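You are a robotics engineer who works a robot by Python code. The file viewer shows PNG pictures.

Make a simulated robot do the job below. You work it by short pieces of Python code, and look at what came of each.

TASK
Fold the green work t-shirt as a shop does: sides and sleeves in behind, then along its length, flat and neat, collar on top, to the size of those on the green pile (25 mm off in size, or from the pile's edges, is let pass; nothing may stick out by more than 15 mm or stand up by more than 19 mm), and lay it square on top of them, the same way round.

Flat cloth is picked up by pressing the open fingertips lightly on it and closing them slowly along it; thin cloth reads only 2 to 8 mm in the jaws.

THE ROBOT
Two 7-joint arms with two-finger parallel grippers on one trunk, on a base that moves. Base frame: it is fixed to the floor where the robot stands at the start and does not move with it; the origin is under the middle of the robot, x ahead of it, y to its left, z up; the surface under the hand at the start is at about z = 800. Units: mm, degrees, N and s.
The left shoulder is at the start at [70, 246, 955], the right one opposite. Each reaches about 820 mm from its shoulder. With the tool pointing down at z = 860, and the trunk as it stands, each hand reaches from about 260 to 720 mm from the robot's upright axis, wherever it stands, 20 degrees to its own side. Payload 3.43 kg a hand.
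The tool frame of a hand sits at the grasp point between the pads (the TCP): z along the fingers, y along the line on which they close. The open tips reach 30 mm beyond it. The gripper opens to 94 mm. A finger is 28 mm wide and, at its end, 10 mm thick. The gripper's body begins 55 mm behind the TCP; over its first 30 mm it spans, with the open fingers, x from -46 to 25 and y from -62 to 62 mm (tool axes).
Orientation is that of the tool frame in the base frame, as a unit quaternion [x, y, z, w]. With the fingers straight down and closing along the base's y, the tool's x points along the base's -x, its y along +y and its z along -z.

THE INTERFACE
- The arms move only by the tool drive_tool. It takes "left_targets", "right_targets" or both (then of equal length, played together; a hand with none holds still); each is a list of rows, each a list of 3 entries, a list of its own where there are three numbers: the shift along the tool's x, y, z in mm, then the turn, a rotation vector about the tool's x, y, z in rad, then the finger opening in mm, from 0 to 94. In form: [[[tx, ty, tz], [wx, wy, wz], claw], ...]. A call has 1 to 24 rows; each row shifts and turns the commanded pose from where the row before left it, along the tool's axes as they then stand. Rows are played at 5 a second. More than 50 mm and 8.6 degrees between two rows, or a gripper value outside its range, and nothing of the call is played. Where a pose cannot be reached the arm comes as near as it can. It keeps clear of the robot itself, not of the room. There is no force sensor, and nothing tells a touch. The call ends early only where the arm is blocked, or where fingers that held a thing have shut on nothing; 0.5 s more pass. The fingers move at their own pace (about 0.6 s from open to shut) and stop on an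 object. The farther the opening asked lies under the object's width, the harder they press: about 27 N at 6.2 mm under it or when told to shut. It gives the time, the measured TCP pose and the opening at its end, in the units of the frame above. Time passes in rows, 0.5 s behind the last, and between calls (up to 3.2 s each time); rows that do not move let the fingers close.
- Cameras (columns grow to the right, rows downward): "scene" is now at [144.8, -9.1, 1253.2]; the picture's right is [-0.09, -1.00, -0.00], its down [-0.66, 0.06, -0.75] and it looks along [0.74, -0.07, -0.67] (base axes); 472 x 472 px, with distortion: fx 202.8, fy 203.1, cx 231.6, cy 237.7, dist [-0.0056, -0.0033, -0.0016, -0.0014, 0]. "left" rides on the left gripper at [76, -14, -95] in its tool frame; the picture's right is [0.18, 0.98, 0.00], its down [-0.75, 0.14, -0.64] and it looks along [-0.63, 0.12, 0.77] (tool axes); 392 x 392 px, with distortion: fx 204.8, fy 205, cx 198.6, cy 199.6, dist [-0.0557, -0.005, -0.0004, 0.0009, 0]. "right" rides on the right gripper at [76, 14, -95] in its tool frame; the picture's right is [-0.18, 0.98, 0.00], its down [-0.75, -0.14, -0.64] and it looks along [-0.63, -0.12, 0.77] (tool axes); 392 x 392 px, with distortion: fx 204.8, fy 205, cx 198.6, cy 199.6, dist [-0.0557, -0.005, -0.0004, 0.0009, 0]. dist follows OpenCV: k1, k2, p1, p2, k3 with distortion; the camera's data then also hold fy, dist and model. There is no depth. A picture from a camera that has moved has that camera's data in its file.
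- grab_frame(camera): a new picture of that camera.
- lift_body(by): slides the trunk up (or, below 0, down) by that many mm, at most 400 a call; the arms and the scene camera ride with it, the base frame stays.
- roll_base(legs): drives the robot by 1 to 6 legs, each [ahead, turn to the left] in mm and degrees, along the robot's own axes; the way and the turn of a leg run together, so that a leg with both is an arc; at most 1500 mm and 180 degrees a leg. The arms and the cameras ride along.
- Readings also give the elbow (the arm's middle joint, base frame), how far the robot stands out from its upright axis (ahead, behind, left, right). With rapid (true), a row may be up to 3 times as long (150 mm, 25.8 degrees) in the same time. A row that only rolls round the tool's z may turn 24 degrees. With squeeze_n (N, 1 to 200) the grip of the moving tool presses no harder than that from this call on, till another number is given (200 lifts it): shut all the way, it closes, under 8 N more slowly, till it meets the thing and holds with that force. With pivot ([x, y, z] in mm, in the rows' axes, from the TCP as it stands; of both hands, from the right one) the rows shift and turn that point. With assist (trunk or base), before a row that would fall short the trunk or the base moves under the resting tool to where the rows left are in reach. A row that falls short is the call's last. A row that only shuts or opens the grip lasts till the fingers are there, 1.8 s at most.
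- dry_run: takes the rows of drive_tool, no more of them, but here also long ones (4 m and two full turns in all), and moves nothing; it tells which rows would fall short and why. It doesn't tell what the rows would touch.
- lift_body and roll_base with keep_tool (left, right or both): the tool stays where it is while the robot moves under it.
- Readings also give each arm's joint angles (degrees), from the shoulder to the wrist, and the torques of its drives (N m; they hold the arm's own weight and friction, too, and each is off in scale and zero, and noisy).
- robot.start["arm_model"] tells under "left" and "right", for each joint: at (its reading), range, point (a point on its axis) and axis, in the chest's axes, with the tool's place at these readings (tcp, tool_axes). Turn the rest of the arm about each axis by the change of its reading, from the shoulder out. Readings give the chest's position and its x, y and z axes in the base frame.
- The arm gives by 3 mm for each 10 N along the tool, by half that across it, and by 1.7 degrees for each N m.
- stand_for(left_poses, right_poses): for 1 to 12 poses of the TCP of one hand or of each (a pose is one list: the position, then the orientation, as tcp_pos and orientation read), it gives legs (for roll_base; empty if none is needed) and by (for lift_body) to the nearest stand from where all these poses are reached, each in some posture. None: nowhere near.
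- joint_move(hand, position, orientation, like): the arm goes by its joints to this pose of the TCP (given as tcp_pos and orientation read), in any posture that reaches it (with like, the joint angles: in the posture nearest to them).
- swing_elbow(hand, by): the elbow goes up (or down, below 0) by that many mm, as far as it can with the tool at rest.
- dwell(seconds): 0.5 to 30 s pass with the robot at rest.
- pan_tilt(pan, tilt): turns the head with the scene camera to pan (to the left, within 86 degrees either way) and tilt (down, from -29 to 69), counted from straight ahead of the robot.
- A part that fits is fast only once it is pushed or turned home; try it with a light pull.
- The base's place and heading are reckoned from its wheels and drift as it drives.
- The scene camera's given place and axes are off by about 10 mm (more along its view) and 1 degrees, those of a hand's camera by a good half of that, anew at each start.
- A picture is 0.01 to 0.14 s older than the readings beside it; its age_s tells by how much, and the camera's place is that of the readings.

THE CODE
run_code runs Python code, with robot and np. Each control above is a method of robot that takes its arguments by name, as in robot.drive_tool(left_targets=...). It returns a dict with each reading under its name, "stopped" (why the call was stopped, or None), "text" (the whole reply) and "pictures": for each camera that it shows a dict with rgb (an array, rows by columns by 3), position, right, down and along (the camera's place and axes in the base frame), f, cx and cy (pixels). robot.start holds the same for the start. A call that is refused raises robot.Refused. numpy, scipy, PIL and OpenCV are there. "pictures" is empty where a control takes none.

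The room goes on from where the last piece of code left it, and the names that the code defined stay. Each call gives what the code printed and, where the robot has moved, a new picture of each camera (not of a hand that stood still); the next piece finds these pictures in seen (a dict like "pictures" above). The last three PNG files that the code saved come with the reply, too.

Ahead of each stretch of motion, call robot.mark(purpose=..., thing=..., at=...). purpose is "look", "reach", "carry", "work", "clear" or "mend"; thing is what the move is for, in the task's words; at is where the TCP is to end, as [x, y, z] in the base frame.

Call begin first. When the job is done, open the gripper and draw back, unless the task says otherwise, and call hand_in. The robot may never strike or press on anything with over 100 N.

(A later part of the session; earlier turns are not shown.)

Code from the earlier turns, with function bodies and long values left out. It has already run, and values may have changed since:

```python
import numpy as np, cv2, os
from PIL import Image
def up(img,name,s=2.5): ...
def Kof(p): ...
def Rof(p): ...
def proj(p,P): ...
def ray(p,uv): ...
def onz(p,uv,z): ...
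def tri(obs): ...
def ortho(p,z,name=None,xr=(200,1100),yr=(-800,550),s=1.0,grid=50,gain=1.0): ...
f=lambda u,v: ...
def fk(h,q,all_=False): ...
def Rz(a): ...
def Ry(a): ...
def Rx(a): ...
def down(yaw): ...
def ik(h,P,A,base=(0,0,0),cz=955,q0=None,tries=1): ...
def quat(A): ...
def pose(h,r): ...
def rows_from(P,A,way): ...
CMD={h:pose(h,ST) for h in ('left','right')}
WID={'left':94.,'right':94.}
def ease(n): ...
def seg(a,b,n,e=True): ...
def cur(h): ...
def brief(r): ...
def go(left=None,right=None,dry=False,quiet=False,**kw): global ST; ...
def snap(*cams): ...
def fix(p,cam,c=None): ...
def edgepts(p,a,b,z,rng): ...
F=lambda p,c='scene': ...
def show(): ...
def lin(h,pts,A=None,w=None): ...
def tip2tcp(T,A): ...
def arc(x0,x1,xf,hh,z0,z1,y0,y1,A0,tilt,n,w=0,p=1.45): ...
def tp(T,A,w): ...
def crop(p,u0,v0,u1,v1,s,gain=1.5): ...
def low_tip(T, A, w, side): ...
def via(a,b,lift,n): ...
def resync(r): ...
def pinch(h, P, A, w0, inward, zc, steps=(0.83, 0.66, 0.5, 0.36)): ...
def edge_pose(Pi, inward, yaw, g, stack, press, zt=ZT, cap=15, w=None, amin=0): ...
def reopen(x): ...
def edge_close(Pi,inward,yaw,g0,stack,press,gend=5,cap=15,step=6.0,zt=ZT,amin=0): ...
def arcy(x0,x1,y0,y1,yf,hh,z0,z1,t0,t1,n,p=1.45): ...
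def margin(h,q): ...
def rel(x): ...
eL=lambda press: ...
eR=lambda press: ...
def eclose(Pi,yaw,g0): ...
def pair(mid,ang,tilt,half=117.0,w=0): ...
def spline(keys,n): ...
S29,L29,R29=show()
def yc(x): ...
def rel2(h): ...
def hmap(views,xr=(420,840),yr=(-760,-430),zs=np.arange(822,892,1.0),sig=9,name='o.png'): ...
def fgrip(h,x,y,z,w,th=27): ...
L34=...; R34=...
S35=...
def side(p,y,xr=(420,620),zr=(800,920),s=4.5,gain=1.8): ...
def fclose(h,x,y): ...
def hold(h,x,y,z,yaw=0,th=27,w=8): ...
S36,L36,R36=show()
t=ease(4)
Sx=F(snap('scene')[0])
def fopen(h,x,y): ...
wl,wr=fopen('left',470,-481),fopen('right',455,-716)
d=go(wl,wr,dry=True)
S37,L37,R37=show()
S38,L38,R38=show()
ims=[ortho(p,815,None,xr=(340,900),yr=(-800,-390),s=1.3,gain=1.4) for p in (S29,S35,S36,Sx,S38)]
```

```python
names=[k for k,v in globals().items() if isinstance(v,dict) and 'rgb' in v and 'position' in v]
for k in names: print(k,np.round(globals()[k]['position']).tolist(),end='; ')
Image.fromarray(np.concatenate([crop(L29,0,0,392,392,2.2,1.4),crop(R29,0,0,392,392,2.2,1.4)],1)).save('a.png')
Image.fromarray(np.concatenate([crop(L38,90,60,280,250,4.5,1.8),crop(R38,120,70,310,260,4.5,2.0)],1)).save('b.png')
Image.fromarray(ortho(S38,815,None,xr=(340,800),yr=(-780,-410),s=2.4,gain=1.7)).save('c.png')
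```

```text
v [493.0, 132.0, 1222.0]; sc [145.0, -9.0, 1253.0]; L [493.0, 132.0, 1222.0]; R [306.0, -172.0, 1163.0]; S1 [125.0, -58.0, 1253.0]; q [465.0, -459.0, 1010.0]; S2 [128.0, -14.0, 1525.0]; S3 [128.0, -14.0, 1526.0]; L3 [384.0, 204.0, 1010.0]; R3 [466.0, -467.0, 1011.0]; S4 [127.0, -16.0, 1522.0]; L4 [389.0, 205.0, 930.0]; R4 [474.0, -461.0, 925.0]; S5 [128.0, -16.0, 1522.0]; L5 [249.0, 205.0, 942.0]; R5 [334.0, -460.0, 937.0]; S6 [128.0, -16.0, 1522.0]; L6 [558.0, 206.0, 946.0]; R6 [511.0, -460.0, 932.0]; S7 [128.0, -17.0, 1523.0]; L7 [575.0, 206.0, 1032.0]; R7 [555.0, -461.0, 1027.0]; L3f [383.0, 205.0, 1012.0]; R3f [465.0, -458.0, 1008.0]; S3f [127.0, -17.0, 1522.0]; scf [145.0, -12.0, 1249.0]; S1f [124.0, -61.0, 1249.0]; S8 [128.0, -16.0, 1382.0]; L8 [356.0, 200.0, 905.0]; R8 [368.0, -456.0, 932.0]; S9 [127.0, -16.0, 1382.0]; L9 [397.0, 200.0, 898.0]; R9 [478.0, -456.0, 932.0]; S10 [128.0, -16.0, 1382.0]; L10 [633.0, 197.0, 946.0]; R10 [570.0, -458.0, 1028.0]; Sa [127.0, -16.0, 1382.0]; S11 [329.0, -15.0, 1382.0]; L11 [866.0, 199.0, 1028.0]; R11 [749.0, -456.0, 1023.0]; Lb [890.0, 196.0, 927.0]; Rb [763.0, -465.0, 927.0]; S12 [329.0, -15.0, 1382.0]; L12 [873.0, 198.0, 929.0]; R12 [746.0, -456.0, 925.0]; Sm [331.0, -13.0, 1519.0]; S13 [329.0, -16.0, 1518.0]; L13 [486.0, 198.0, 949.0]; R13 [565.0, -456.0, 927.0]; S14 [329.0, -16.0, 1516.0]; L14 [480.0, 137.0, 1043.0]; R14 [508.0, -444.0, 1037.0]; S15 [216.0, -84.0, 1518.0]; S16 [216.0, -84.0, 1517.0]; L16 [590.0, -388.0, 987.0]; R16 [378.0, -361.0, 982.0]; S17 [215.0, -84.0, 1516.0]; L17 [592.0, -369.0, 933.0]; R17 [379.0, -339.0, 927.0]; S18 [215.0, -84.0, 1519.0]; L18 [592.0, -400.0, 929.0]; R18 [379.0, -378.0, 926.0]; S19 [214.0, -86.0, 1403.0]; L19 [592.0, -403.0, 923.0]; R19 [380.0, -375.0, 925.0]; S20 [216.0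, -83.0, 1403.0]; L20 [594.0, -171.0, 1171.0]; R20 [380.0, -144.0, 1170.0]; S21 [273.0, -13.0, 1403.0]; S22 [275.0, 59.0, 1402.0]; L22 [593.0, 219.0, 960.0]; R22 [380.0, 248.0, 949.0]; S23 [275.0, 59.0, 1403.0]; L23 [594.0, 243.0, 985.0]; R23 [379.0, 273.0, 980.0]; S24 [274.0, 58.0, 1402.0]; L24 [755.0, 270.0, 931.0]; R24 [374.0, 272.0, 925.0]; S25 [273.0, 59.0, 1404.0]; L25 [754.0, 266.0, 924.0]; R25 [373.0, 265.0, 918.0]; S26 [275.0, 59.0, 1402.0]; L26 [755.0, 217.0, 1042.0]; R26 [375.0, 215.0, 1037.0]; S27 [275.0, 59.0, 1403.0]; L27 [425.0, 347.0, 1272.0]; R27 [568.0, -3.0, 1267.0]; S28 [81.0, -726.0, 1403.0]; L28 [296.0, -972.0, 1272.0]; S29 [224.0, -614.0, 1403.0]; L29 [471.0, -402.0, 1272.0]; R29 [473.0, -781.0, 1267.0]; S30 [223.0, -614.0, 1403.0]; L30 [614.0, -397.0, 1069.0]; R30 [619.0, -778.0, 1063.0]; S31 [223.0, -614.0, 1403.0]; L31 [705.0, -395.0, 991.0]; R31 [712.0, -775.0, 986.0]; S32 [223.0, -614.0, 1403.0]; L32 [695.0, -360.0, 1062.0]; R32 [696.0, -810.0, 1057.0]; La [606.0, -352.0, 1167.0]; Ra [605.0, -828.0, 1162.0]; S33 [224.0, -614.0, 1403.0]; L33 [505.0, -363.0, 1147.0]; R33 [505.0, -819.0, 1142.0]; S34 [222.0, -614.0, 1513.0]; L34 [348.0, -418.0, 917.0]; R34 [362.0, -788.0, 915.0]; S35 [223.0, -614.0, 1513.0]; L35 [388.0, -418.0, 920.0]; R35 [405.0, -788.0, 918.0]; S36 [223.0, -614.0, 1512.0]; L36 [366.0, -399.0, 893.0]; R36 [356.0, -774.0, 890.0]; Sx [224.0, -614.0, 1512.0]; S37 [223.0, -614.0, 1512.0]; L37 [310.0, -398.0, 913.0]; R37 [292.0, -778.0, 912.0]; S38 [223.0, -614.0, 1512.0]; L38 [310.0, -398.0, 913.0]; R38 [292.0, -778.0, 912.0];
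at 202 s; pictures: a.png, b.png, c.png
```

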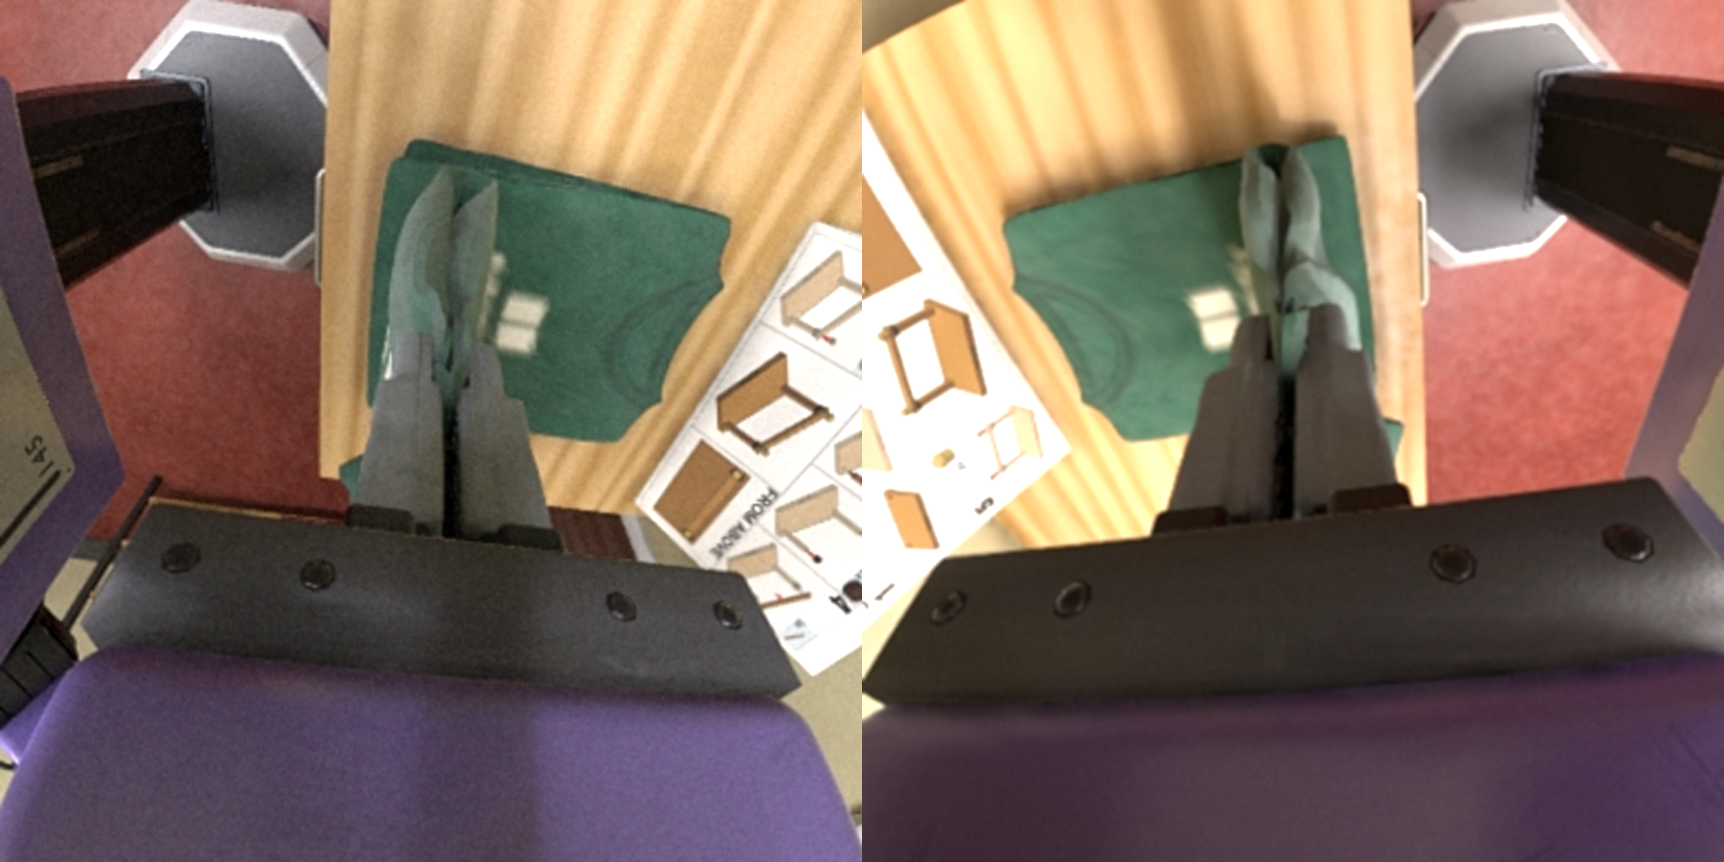

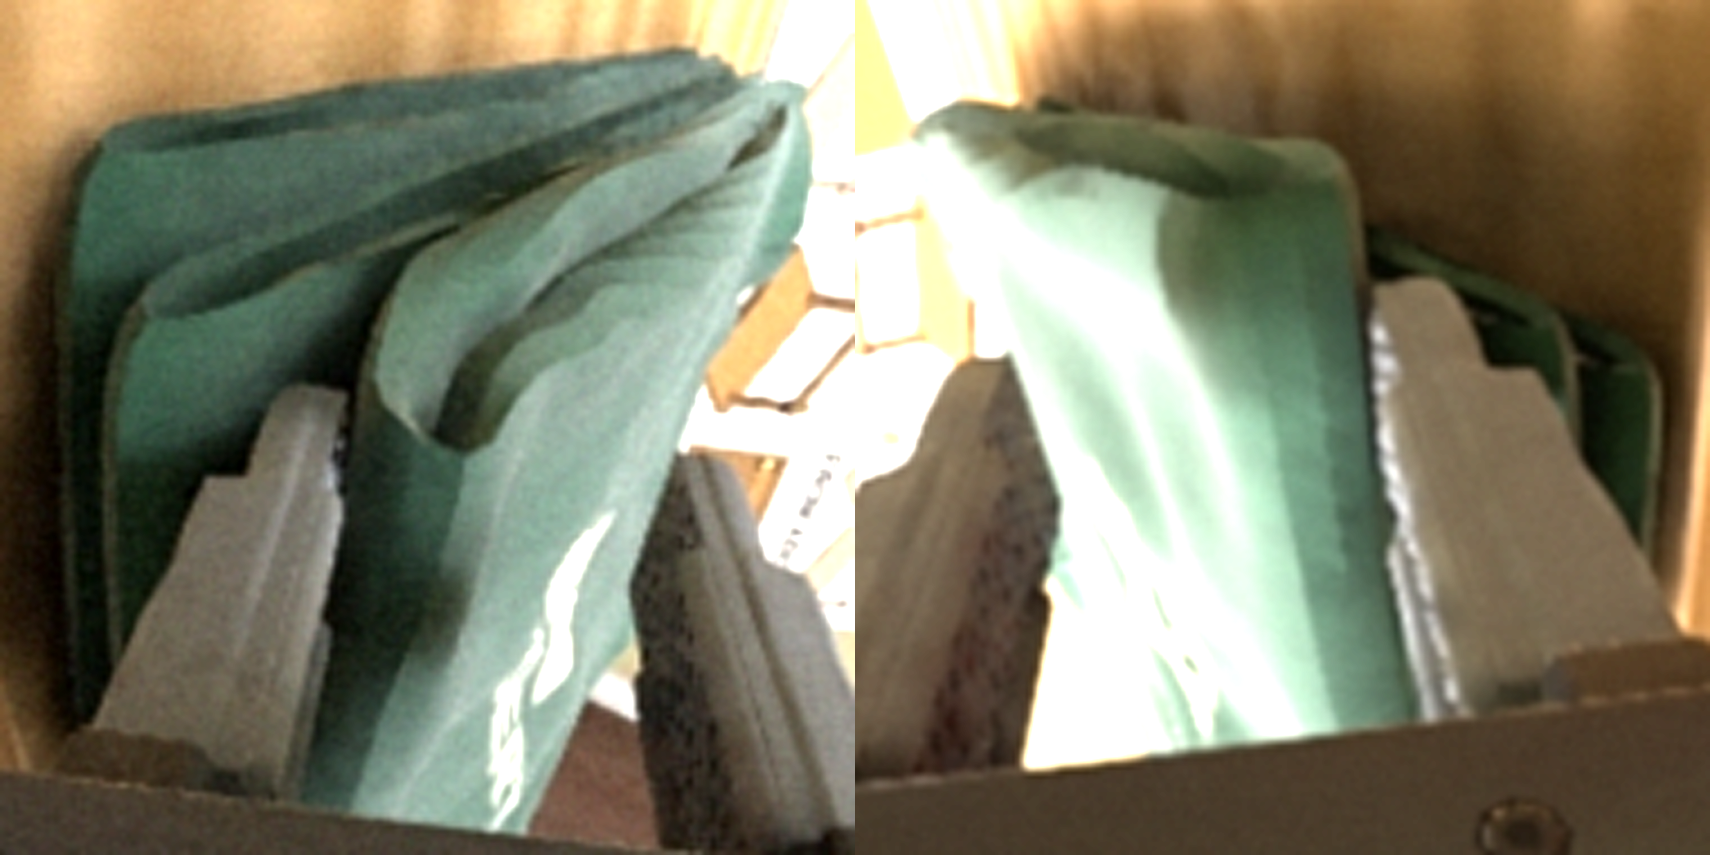

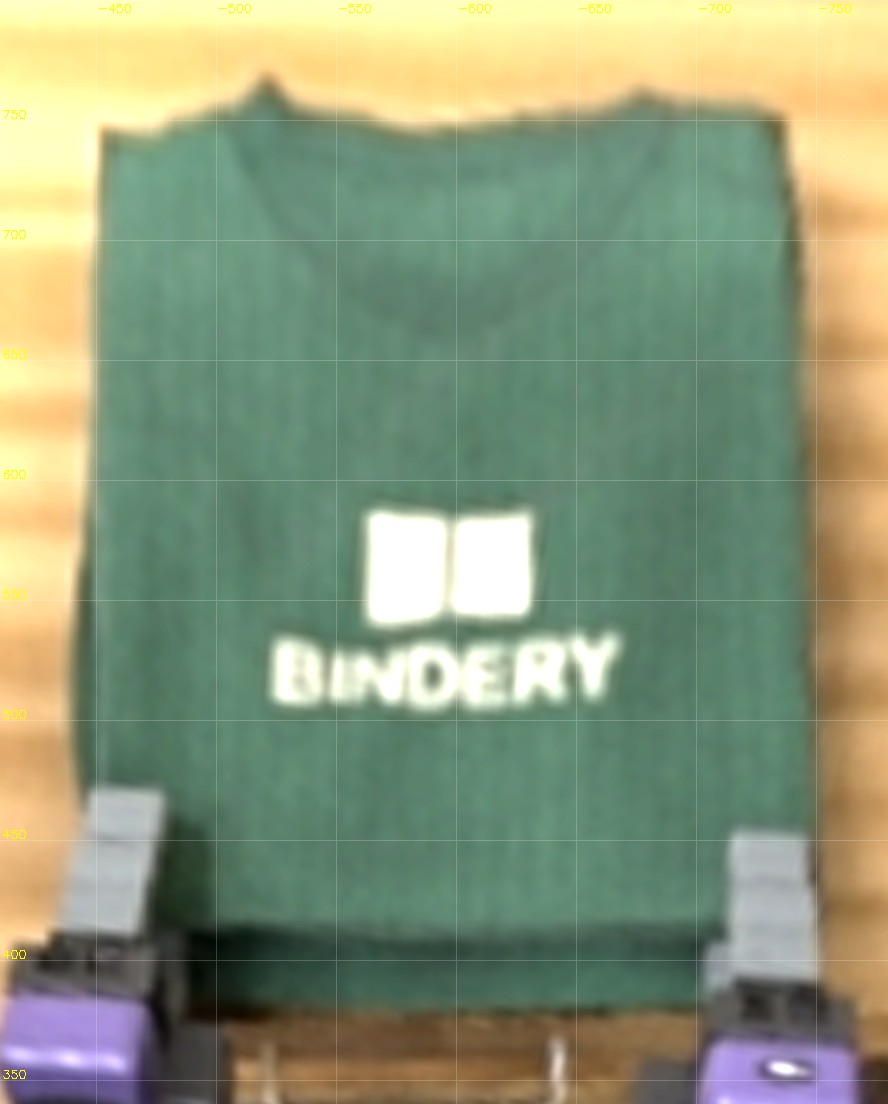

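```python
a=[ortho(p,806,None,xr=(360,800),yr=(-560,-400),s=2.2,gain=1.9,grid=20) for p in (L29,L34,L36,L38)]
Image.fromarray(np.concatenate(a,1)).save('a.png')
a=[ortho(p,806,None,xr=(360,800),yr=(-790,-630),s=2.2,gain=2.2,grid=20) for p in (R29,R34,R36,R38)]
Image.fromarray(np.concatenate(a,1)).save('b.png')
a=[ortho(p,826,None,xr=(400,840),yr=(-780,-410),s=2.2,gain=1.5,grid=20) for p in (L29,R29)]
Image.fromarray(np.concatenate(a,1)).save('c.png')
```

```text
at 202 s; pictures: a.png, b.png, c.png
```

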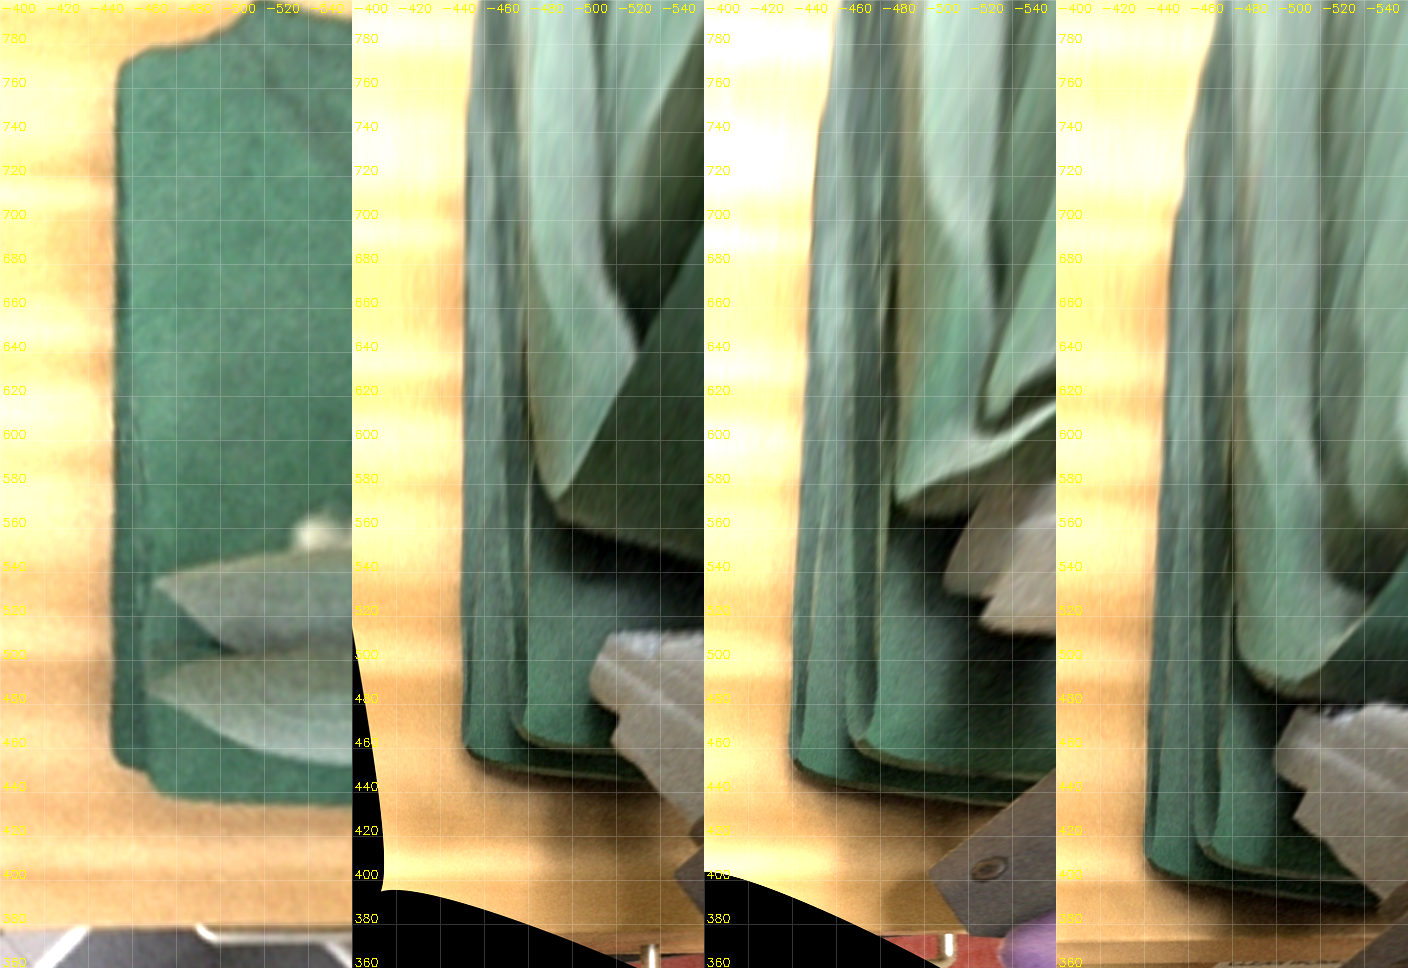

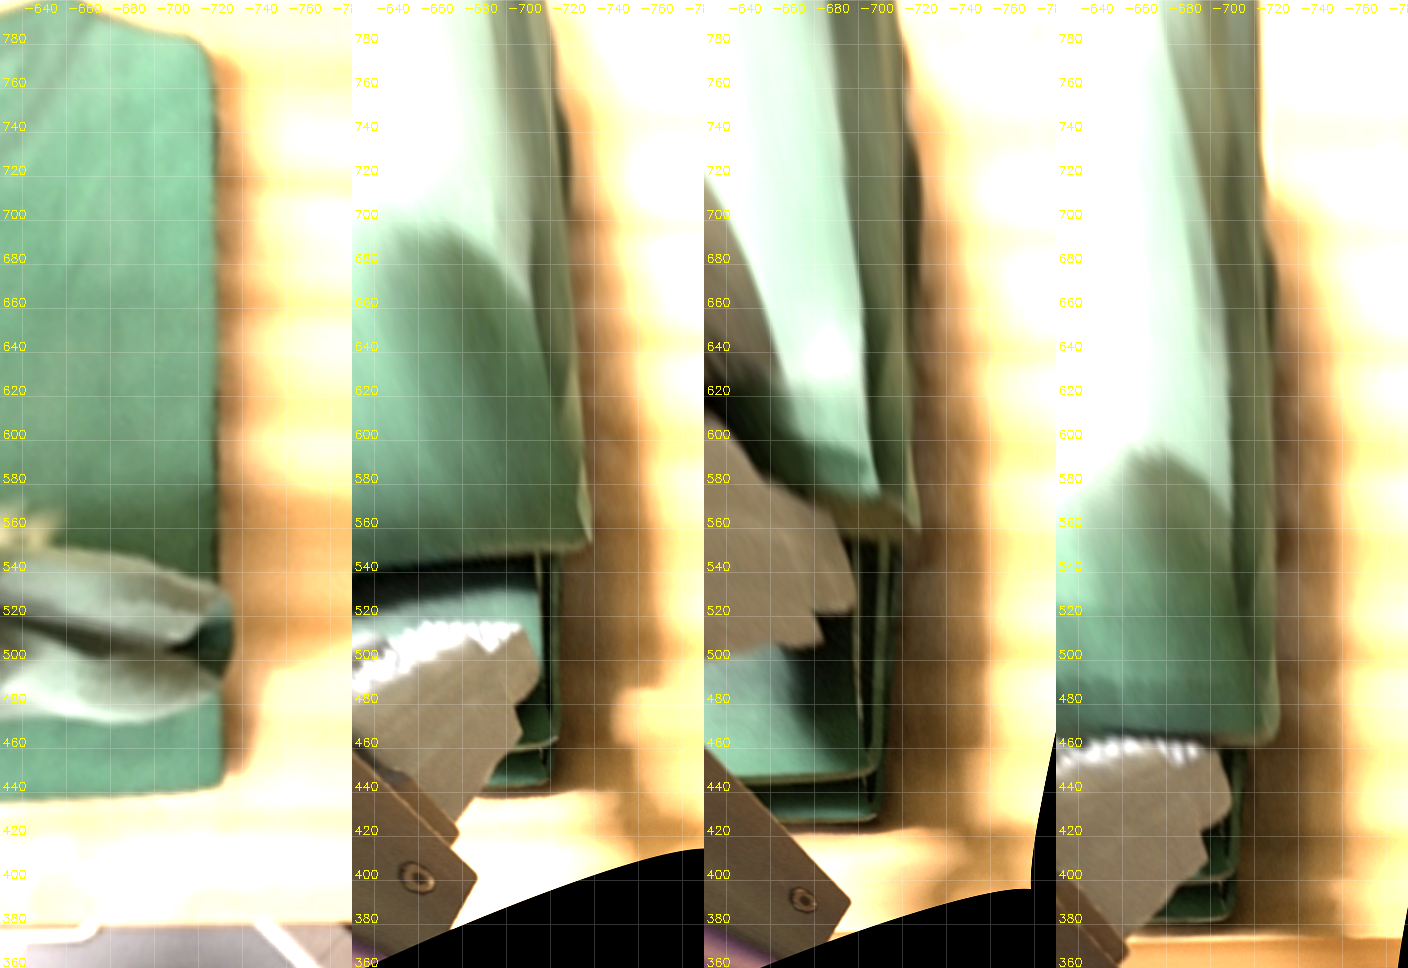

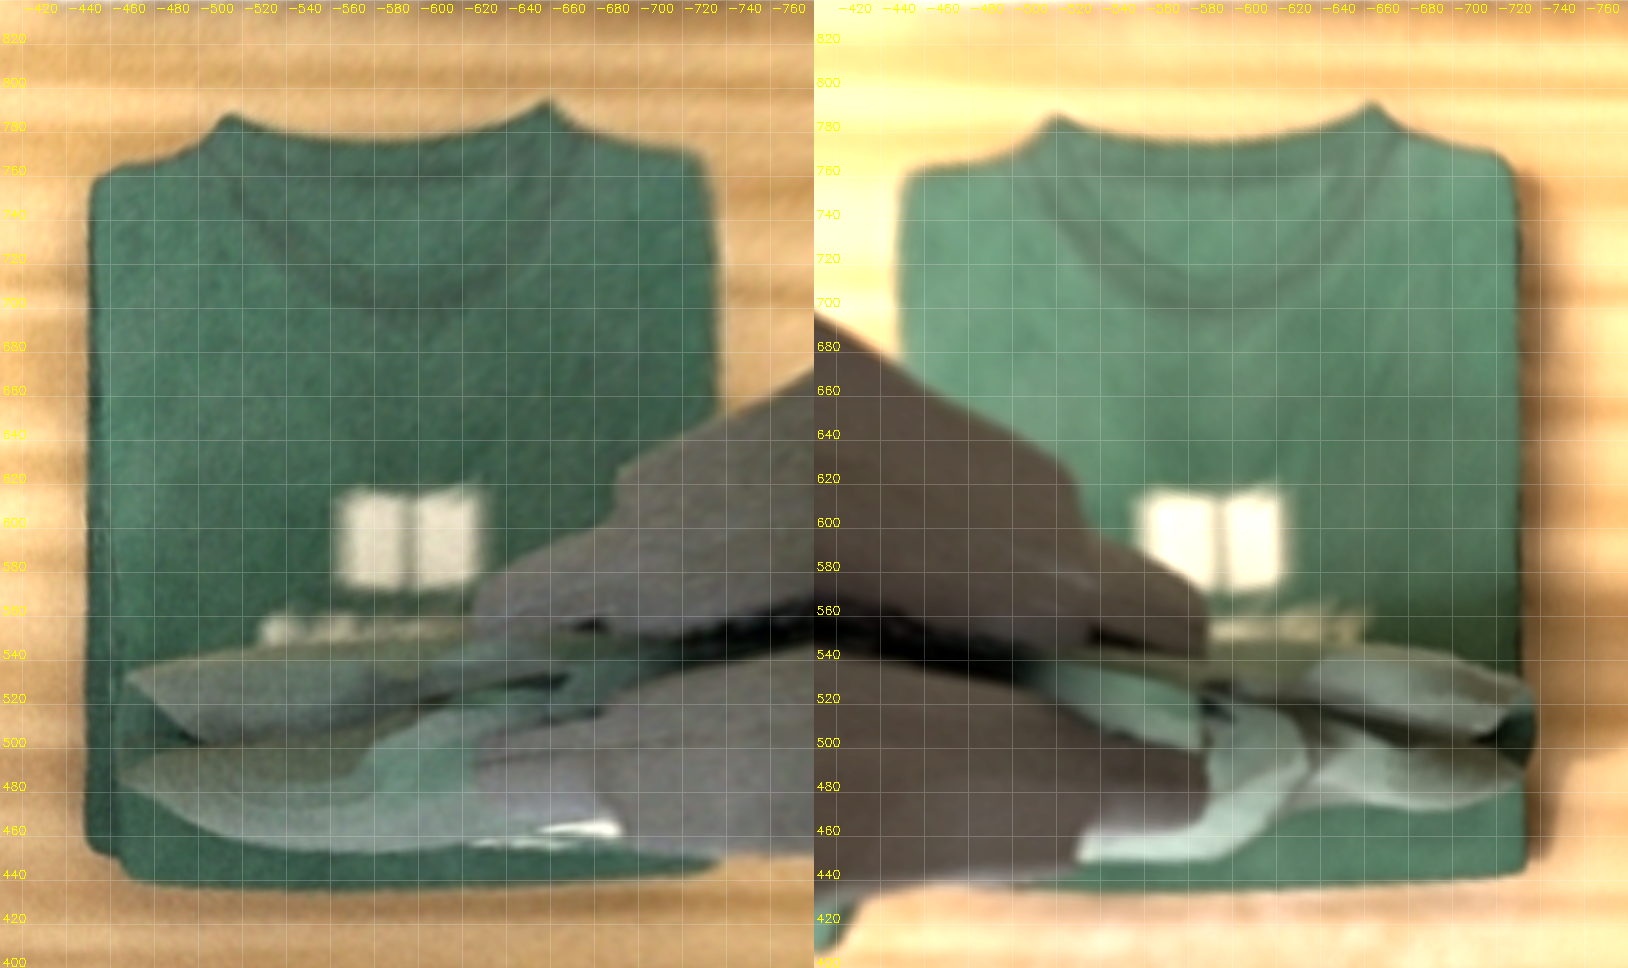

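```python
def lt(h,x,y,z,w,th=27,yaw=0):
    A=Rz(yaw)@Ry(-(90-th))@down(-90 if h=='left' else 90)
    return low_tip((x,y,z),A,w,(0,0,-1))
W={}
for h,(x0,y0,x1,y1,x2,y2) in {'left':(414,-481,373,-481,434,-488),'right':(399,-716,363,-697,437,-704)}.items():
    a=cur(h); print(h,a[0]+30*a[1][:,2]+25*a[1][:,1]*np.sign(-a[1][2,1]))
    b=(a[0]+np.array([-1,0,6.]),a[1],50)
    c=lt(h,x1+2,y1 if h=='left' else -708,852,50,yaw=-1)
    d=lt(h,x1,y1,815.5,94)
    e=lt(h,x2,y2,815.5,94)
    W[h]=([b]+seg(b,c,4)+seg(c,d,4),seg(d,e,7))
    print([np.round(p[0]).tolist() for p in (b,c,d,e)])
go(W['left'][0]+W['left'][1],W['right'][0]+W['right'][1],dry=True)
```

```text
left [ 414. -481.  846.]
[[398.0, -480.0, 888.0], [360.0, -481.0, 888.0], [368.0, -481.0, 871.0], [429.0, -488.0, 871.0]]
right [ 399. -716.  846.]
[[383.0, -715.0, 888.0], [350.0, -708.0, 888.0], [358.0, -697.0, 871.0], [432.0, -704.0, 871.0]]
DRY: every row is in reach
at 202 s; pictures: scene
```

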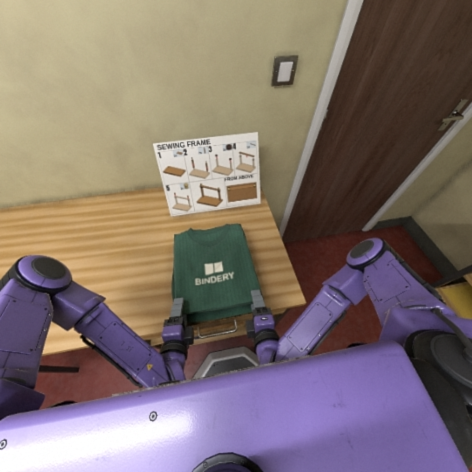

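```python
robot.mark(purpose='mend',thing='green pile',at=[363,-589,871])
go(W['left'][0],W['right'][0])
S39,L39,R39=show()
a=[ortho(S39,815,None,xr=(340,800),yr=(-780,-410),s=2.0,gain=1.7)]
Image.fromarray(np.concatenate(a,1)).save('s.png')
```

```text
t 204.2 stopped None base [94.7, -598.5, 0.3] chest [96.1, -598.3, 1240.1]
left [ 367.8 -481.2  872.5] err [ 0.2 -0.2  1.5] [-0.3  0.1 -0.1] w 93.8 q [63.8, 24.0, 37.2, 132.0, -136.9, -152.2, 104.9] tq [7.01, -1.77, 2.85, 5.69, -0.79, -0.64, -0.13] el [398.0, -249.0, 1099.0]
right [ 357.7 -696.4  871.9] err [0.1 0.6 0.9] [ 0.1  0.1 -0.1] w 94.0 q [53.7, 27.2, 45.3, 130.2, -144.7, -151.9, 95.3] tq [7.63, -0.87, 2.01, 5.2, -0.65, -0.77, 0.19] el [370.0, -957.0, 1065.0]
at 204 s; pictures: scene, right, left, l.png, r.png, s.png
```

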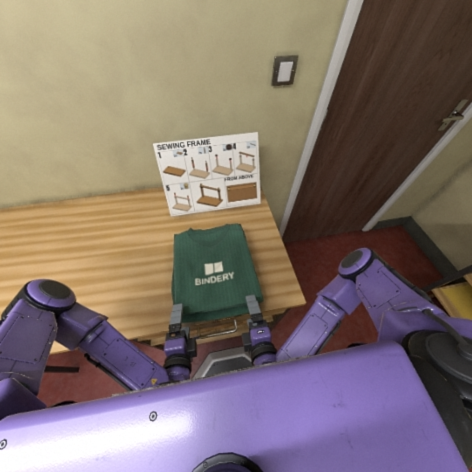

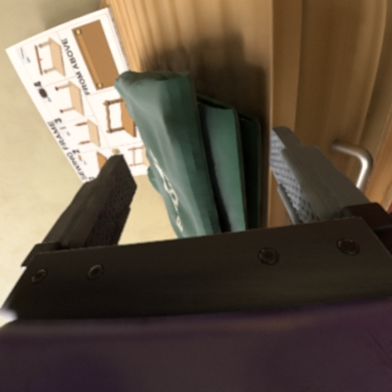

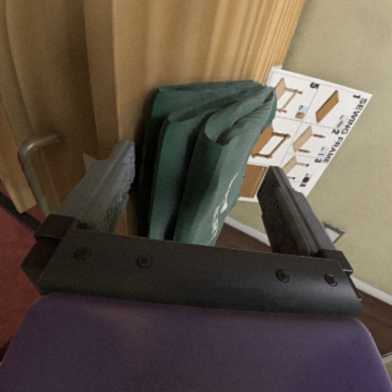

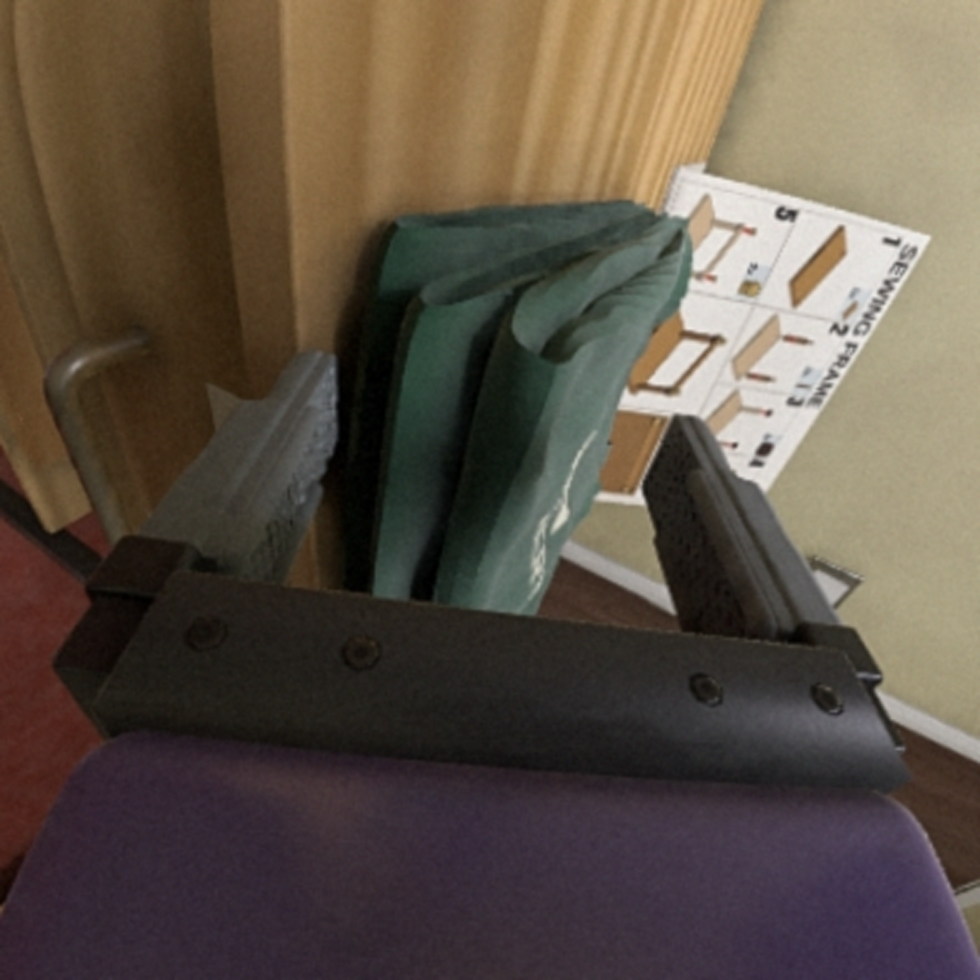

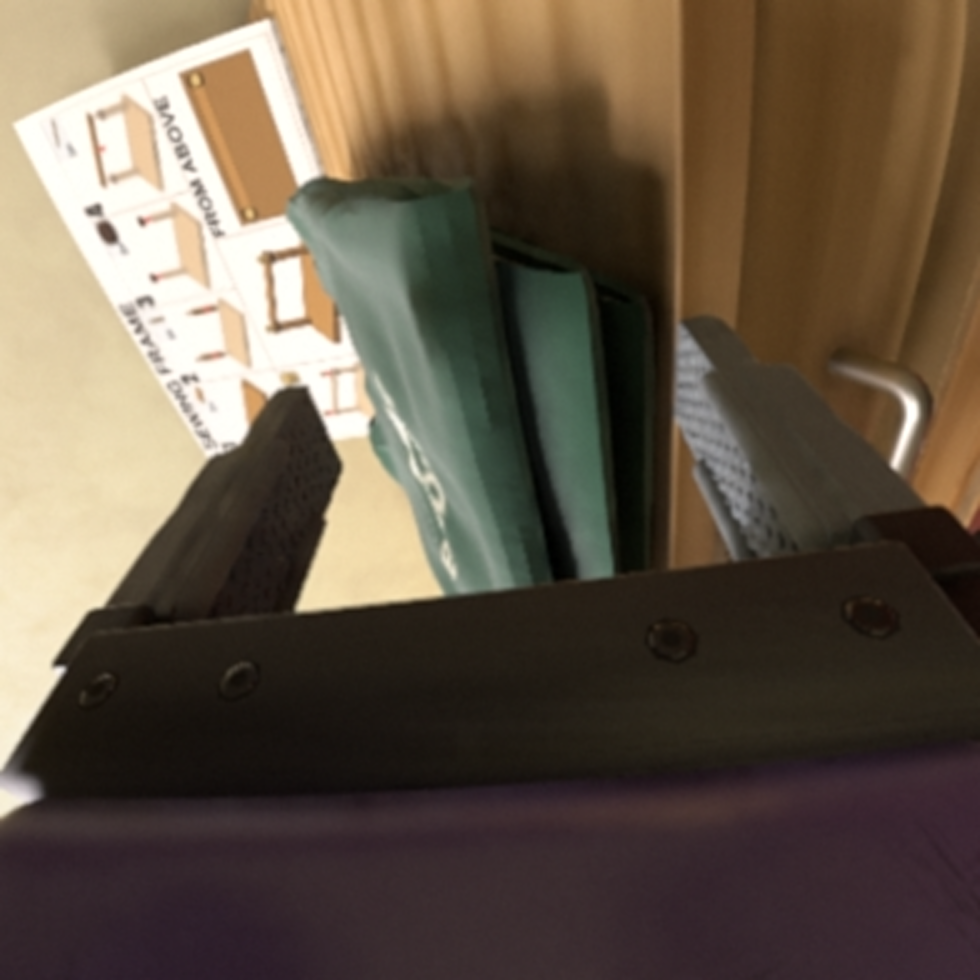

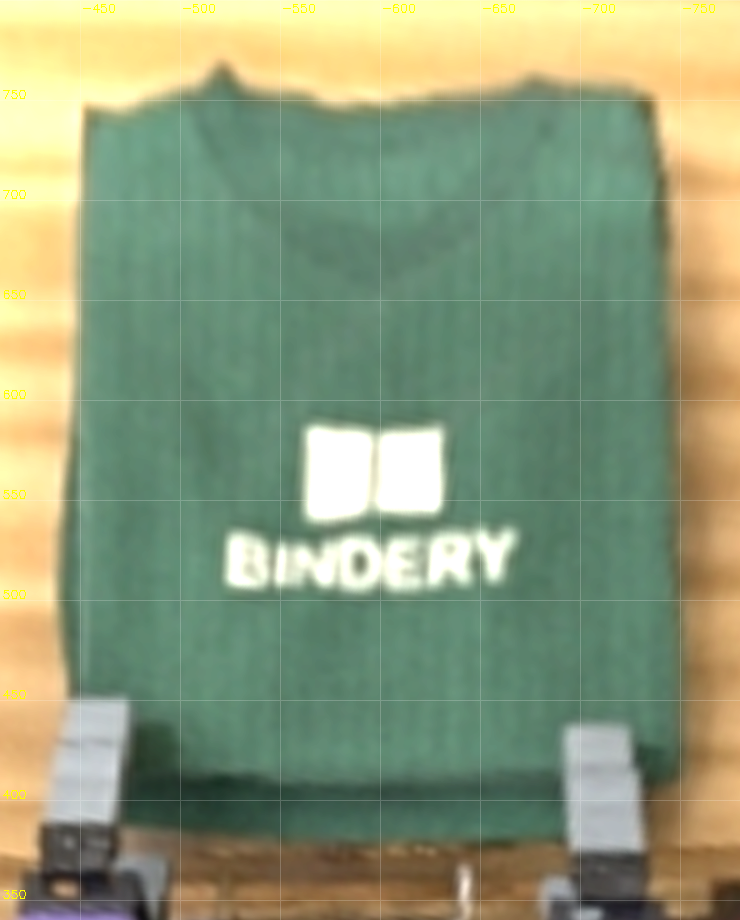

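```python
robot.mark(purpose='mend',thing='green pile',at=[430,-596,871])
go(W['left'][1],W['right'][1])
S40,L40,R40=show()
a=[ortho(S40,815,None,xr=(380,880),yr=(-780,-410),s=1.8,gain=1.7),ortho(L40,806,None,xr=(380,880),yr=(-560,-400),s=1.8,gain=1.9,grid=20),ortho(R40,806,None,xr=(380,880),yr=(-790,-630),s=1.8,gain=2.2,grid=20)]
Image.fromarray(np.concatenate(a,1)).save('s.png')
```

```text
t 206.1 stopped None base [94.7, -598.5, 0.3] chest [95.3, -598.2, 1240.2]
left [ 427.8 -488.2  872.6] err [-0.8 -0.2  1.6] [-0.1  0.1 -0.1] w 94.0 q [77.1, 18.3, 35.1, 128.7, -136.6, -134.7, 99.7] tq [10.07, -1.65, 4.32, 4.21, -0.89, -0.76, -0.09] el [432.0, -276.0, 1154.0]
right [ 430.  -703.7  872.6] err [-1.6  0.3  1.6] [ 0.2  0.3 -0.1] w 93.8 q [71.3, 24.7, 40.8, 128.4, -143.9, -132.8, 90.6] tq [10.74, -0.21, 2.76, 2.48, -0.55, -0.62, 0.18] el [417.0, -947.0, 1132.0]
at 206 s; pictures: scene, right, left, l.png, r.png, s.png
```

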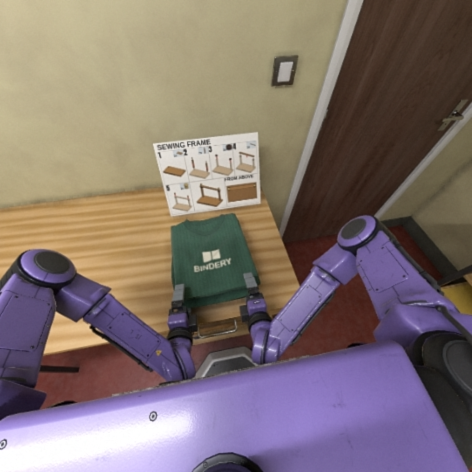

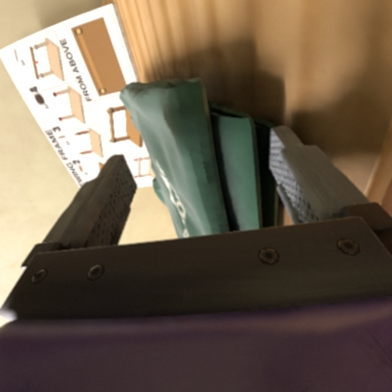

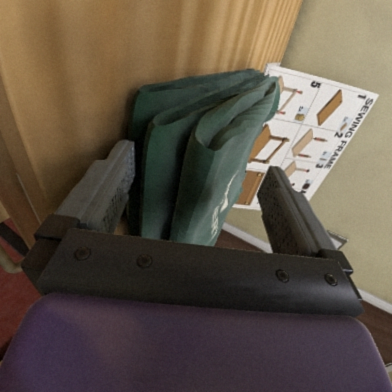

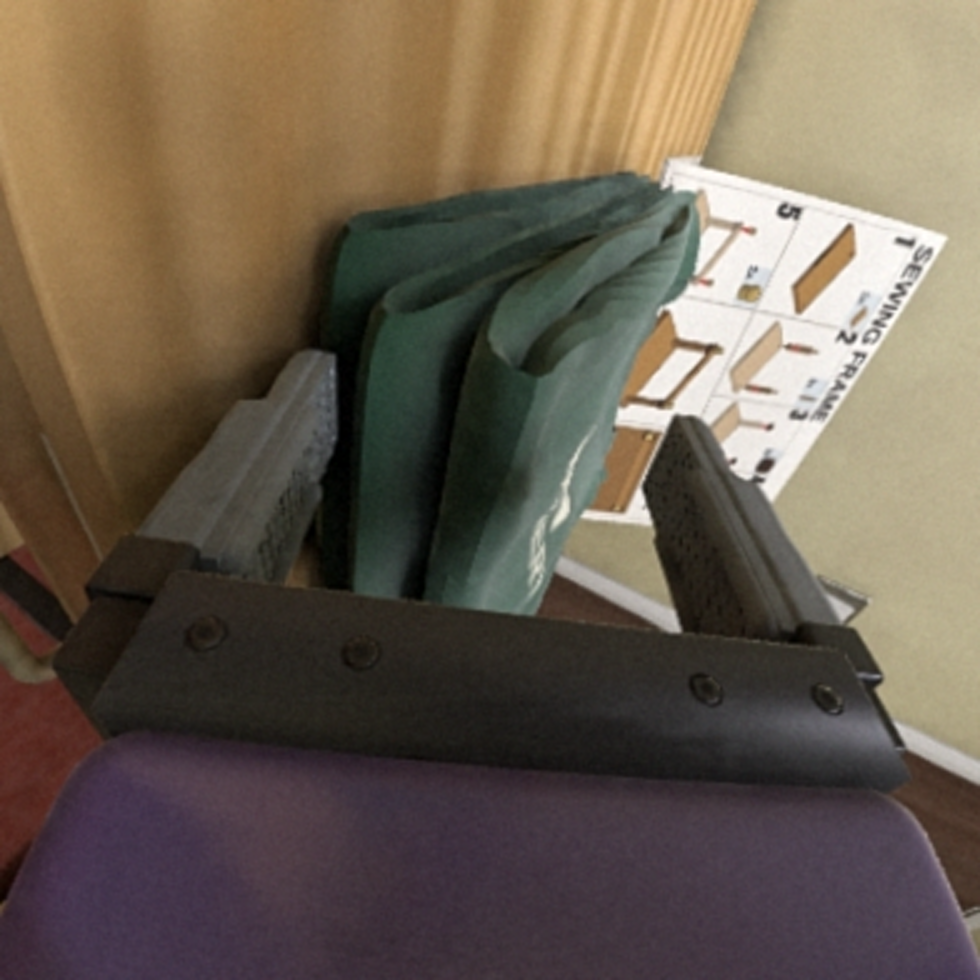

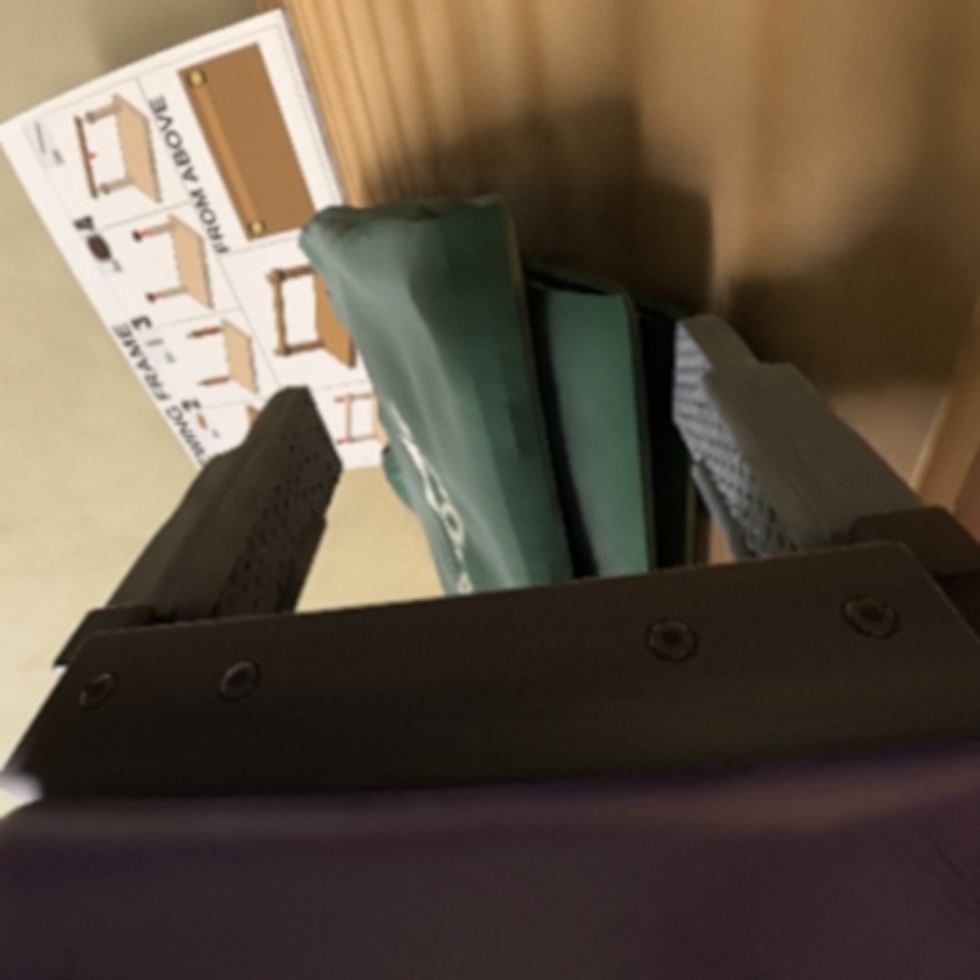

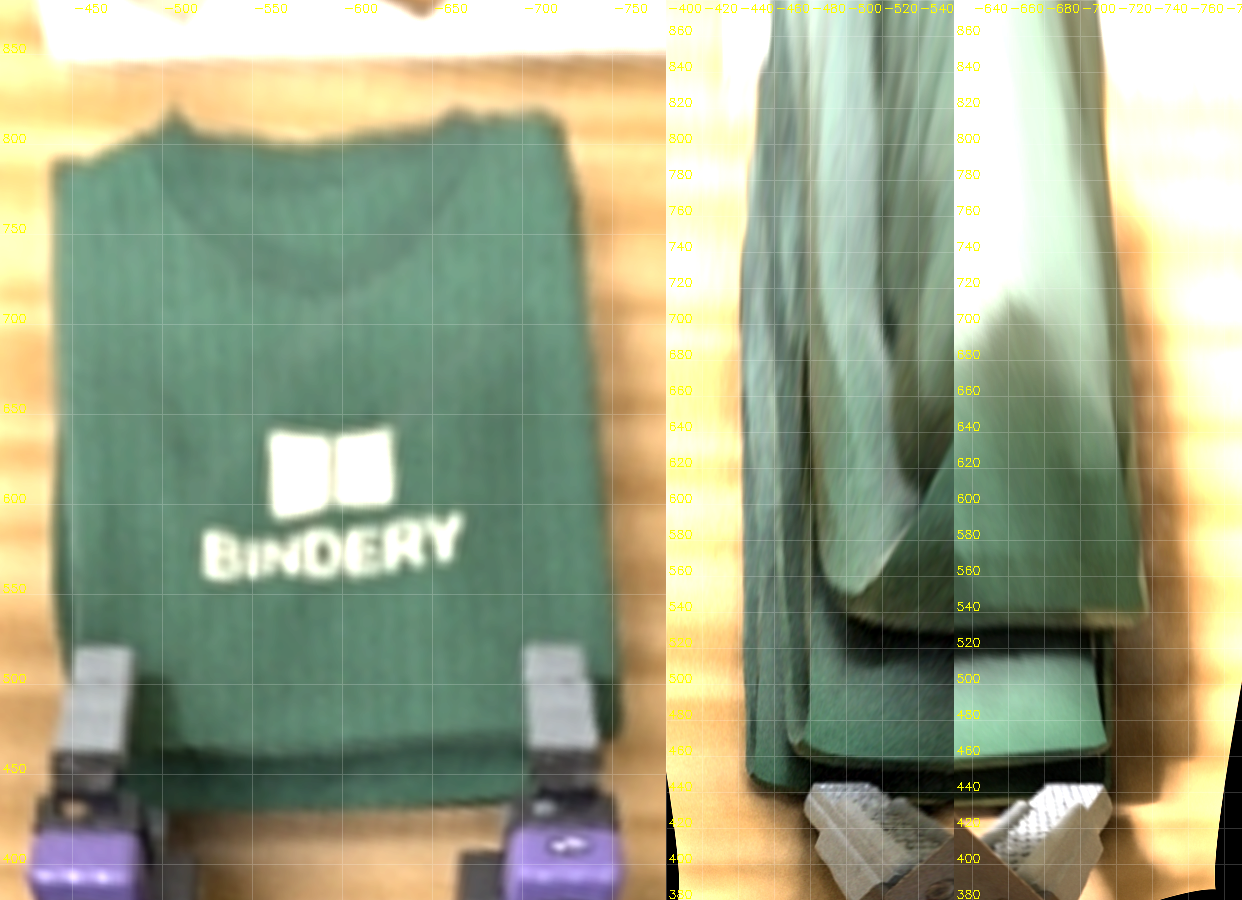

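```python
def o2uv(p,x,y,z): return proj(p,np.array([x,y,z],float))
print(L40['position'],R40['position'])
print('near right low',tri([(S40,o2uv(S40,472,-755,815)),(R40,f(503,200))]))
print('pile top near right',onz(R40,[f(630,293)],822), 'left',onz(L40,[f(383,302)],822))
Image.fromarray(np.concatenate([side(L40,-458,xr=(410,800),zr=(790,910),s=3.6),side(R40,-738,xr=(410,800),zr=(790,910),s=3.6,gain=1.6)],0)).save('a.png')
Image.fromarray(crop(S40,155,200,275,315,8,1.8)).save('b.png')
Image.fromarray(np.concatenate([crop(L40,120,55,300,250,4.5,1.8),crop(R40,105,60,290,255,4.5,1.6)],1)).save('c.png')
```

```text
[ 335.18789462 -410.01994771  902.90258001] [ 341.39580756 -771.91095911  901.50237003]
near right low (array([ 462.17680857, -749.59636659,  842.68645249]), [array([ 0., -0.]), array([0.2, 0.3])])
pile top near right [[ 443.3026253  -725.37210653  822.        ]] left [[ 445.4075654  -461.22128755  822.        ]]
at 206 s; pictures: a.png, b.png, c.png
```

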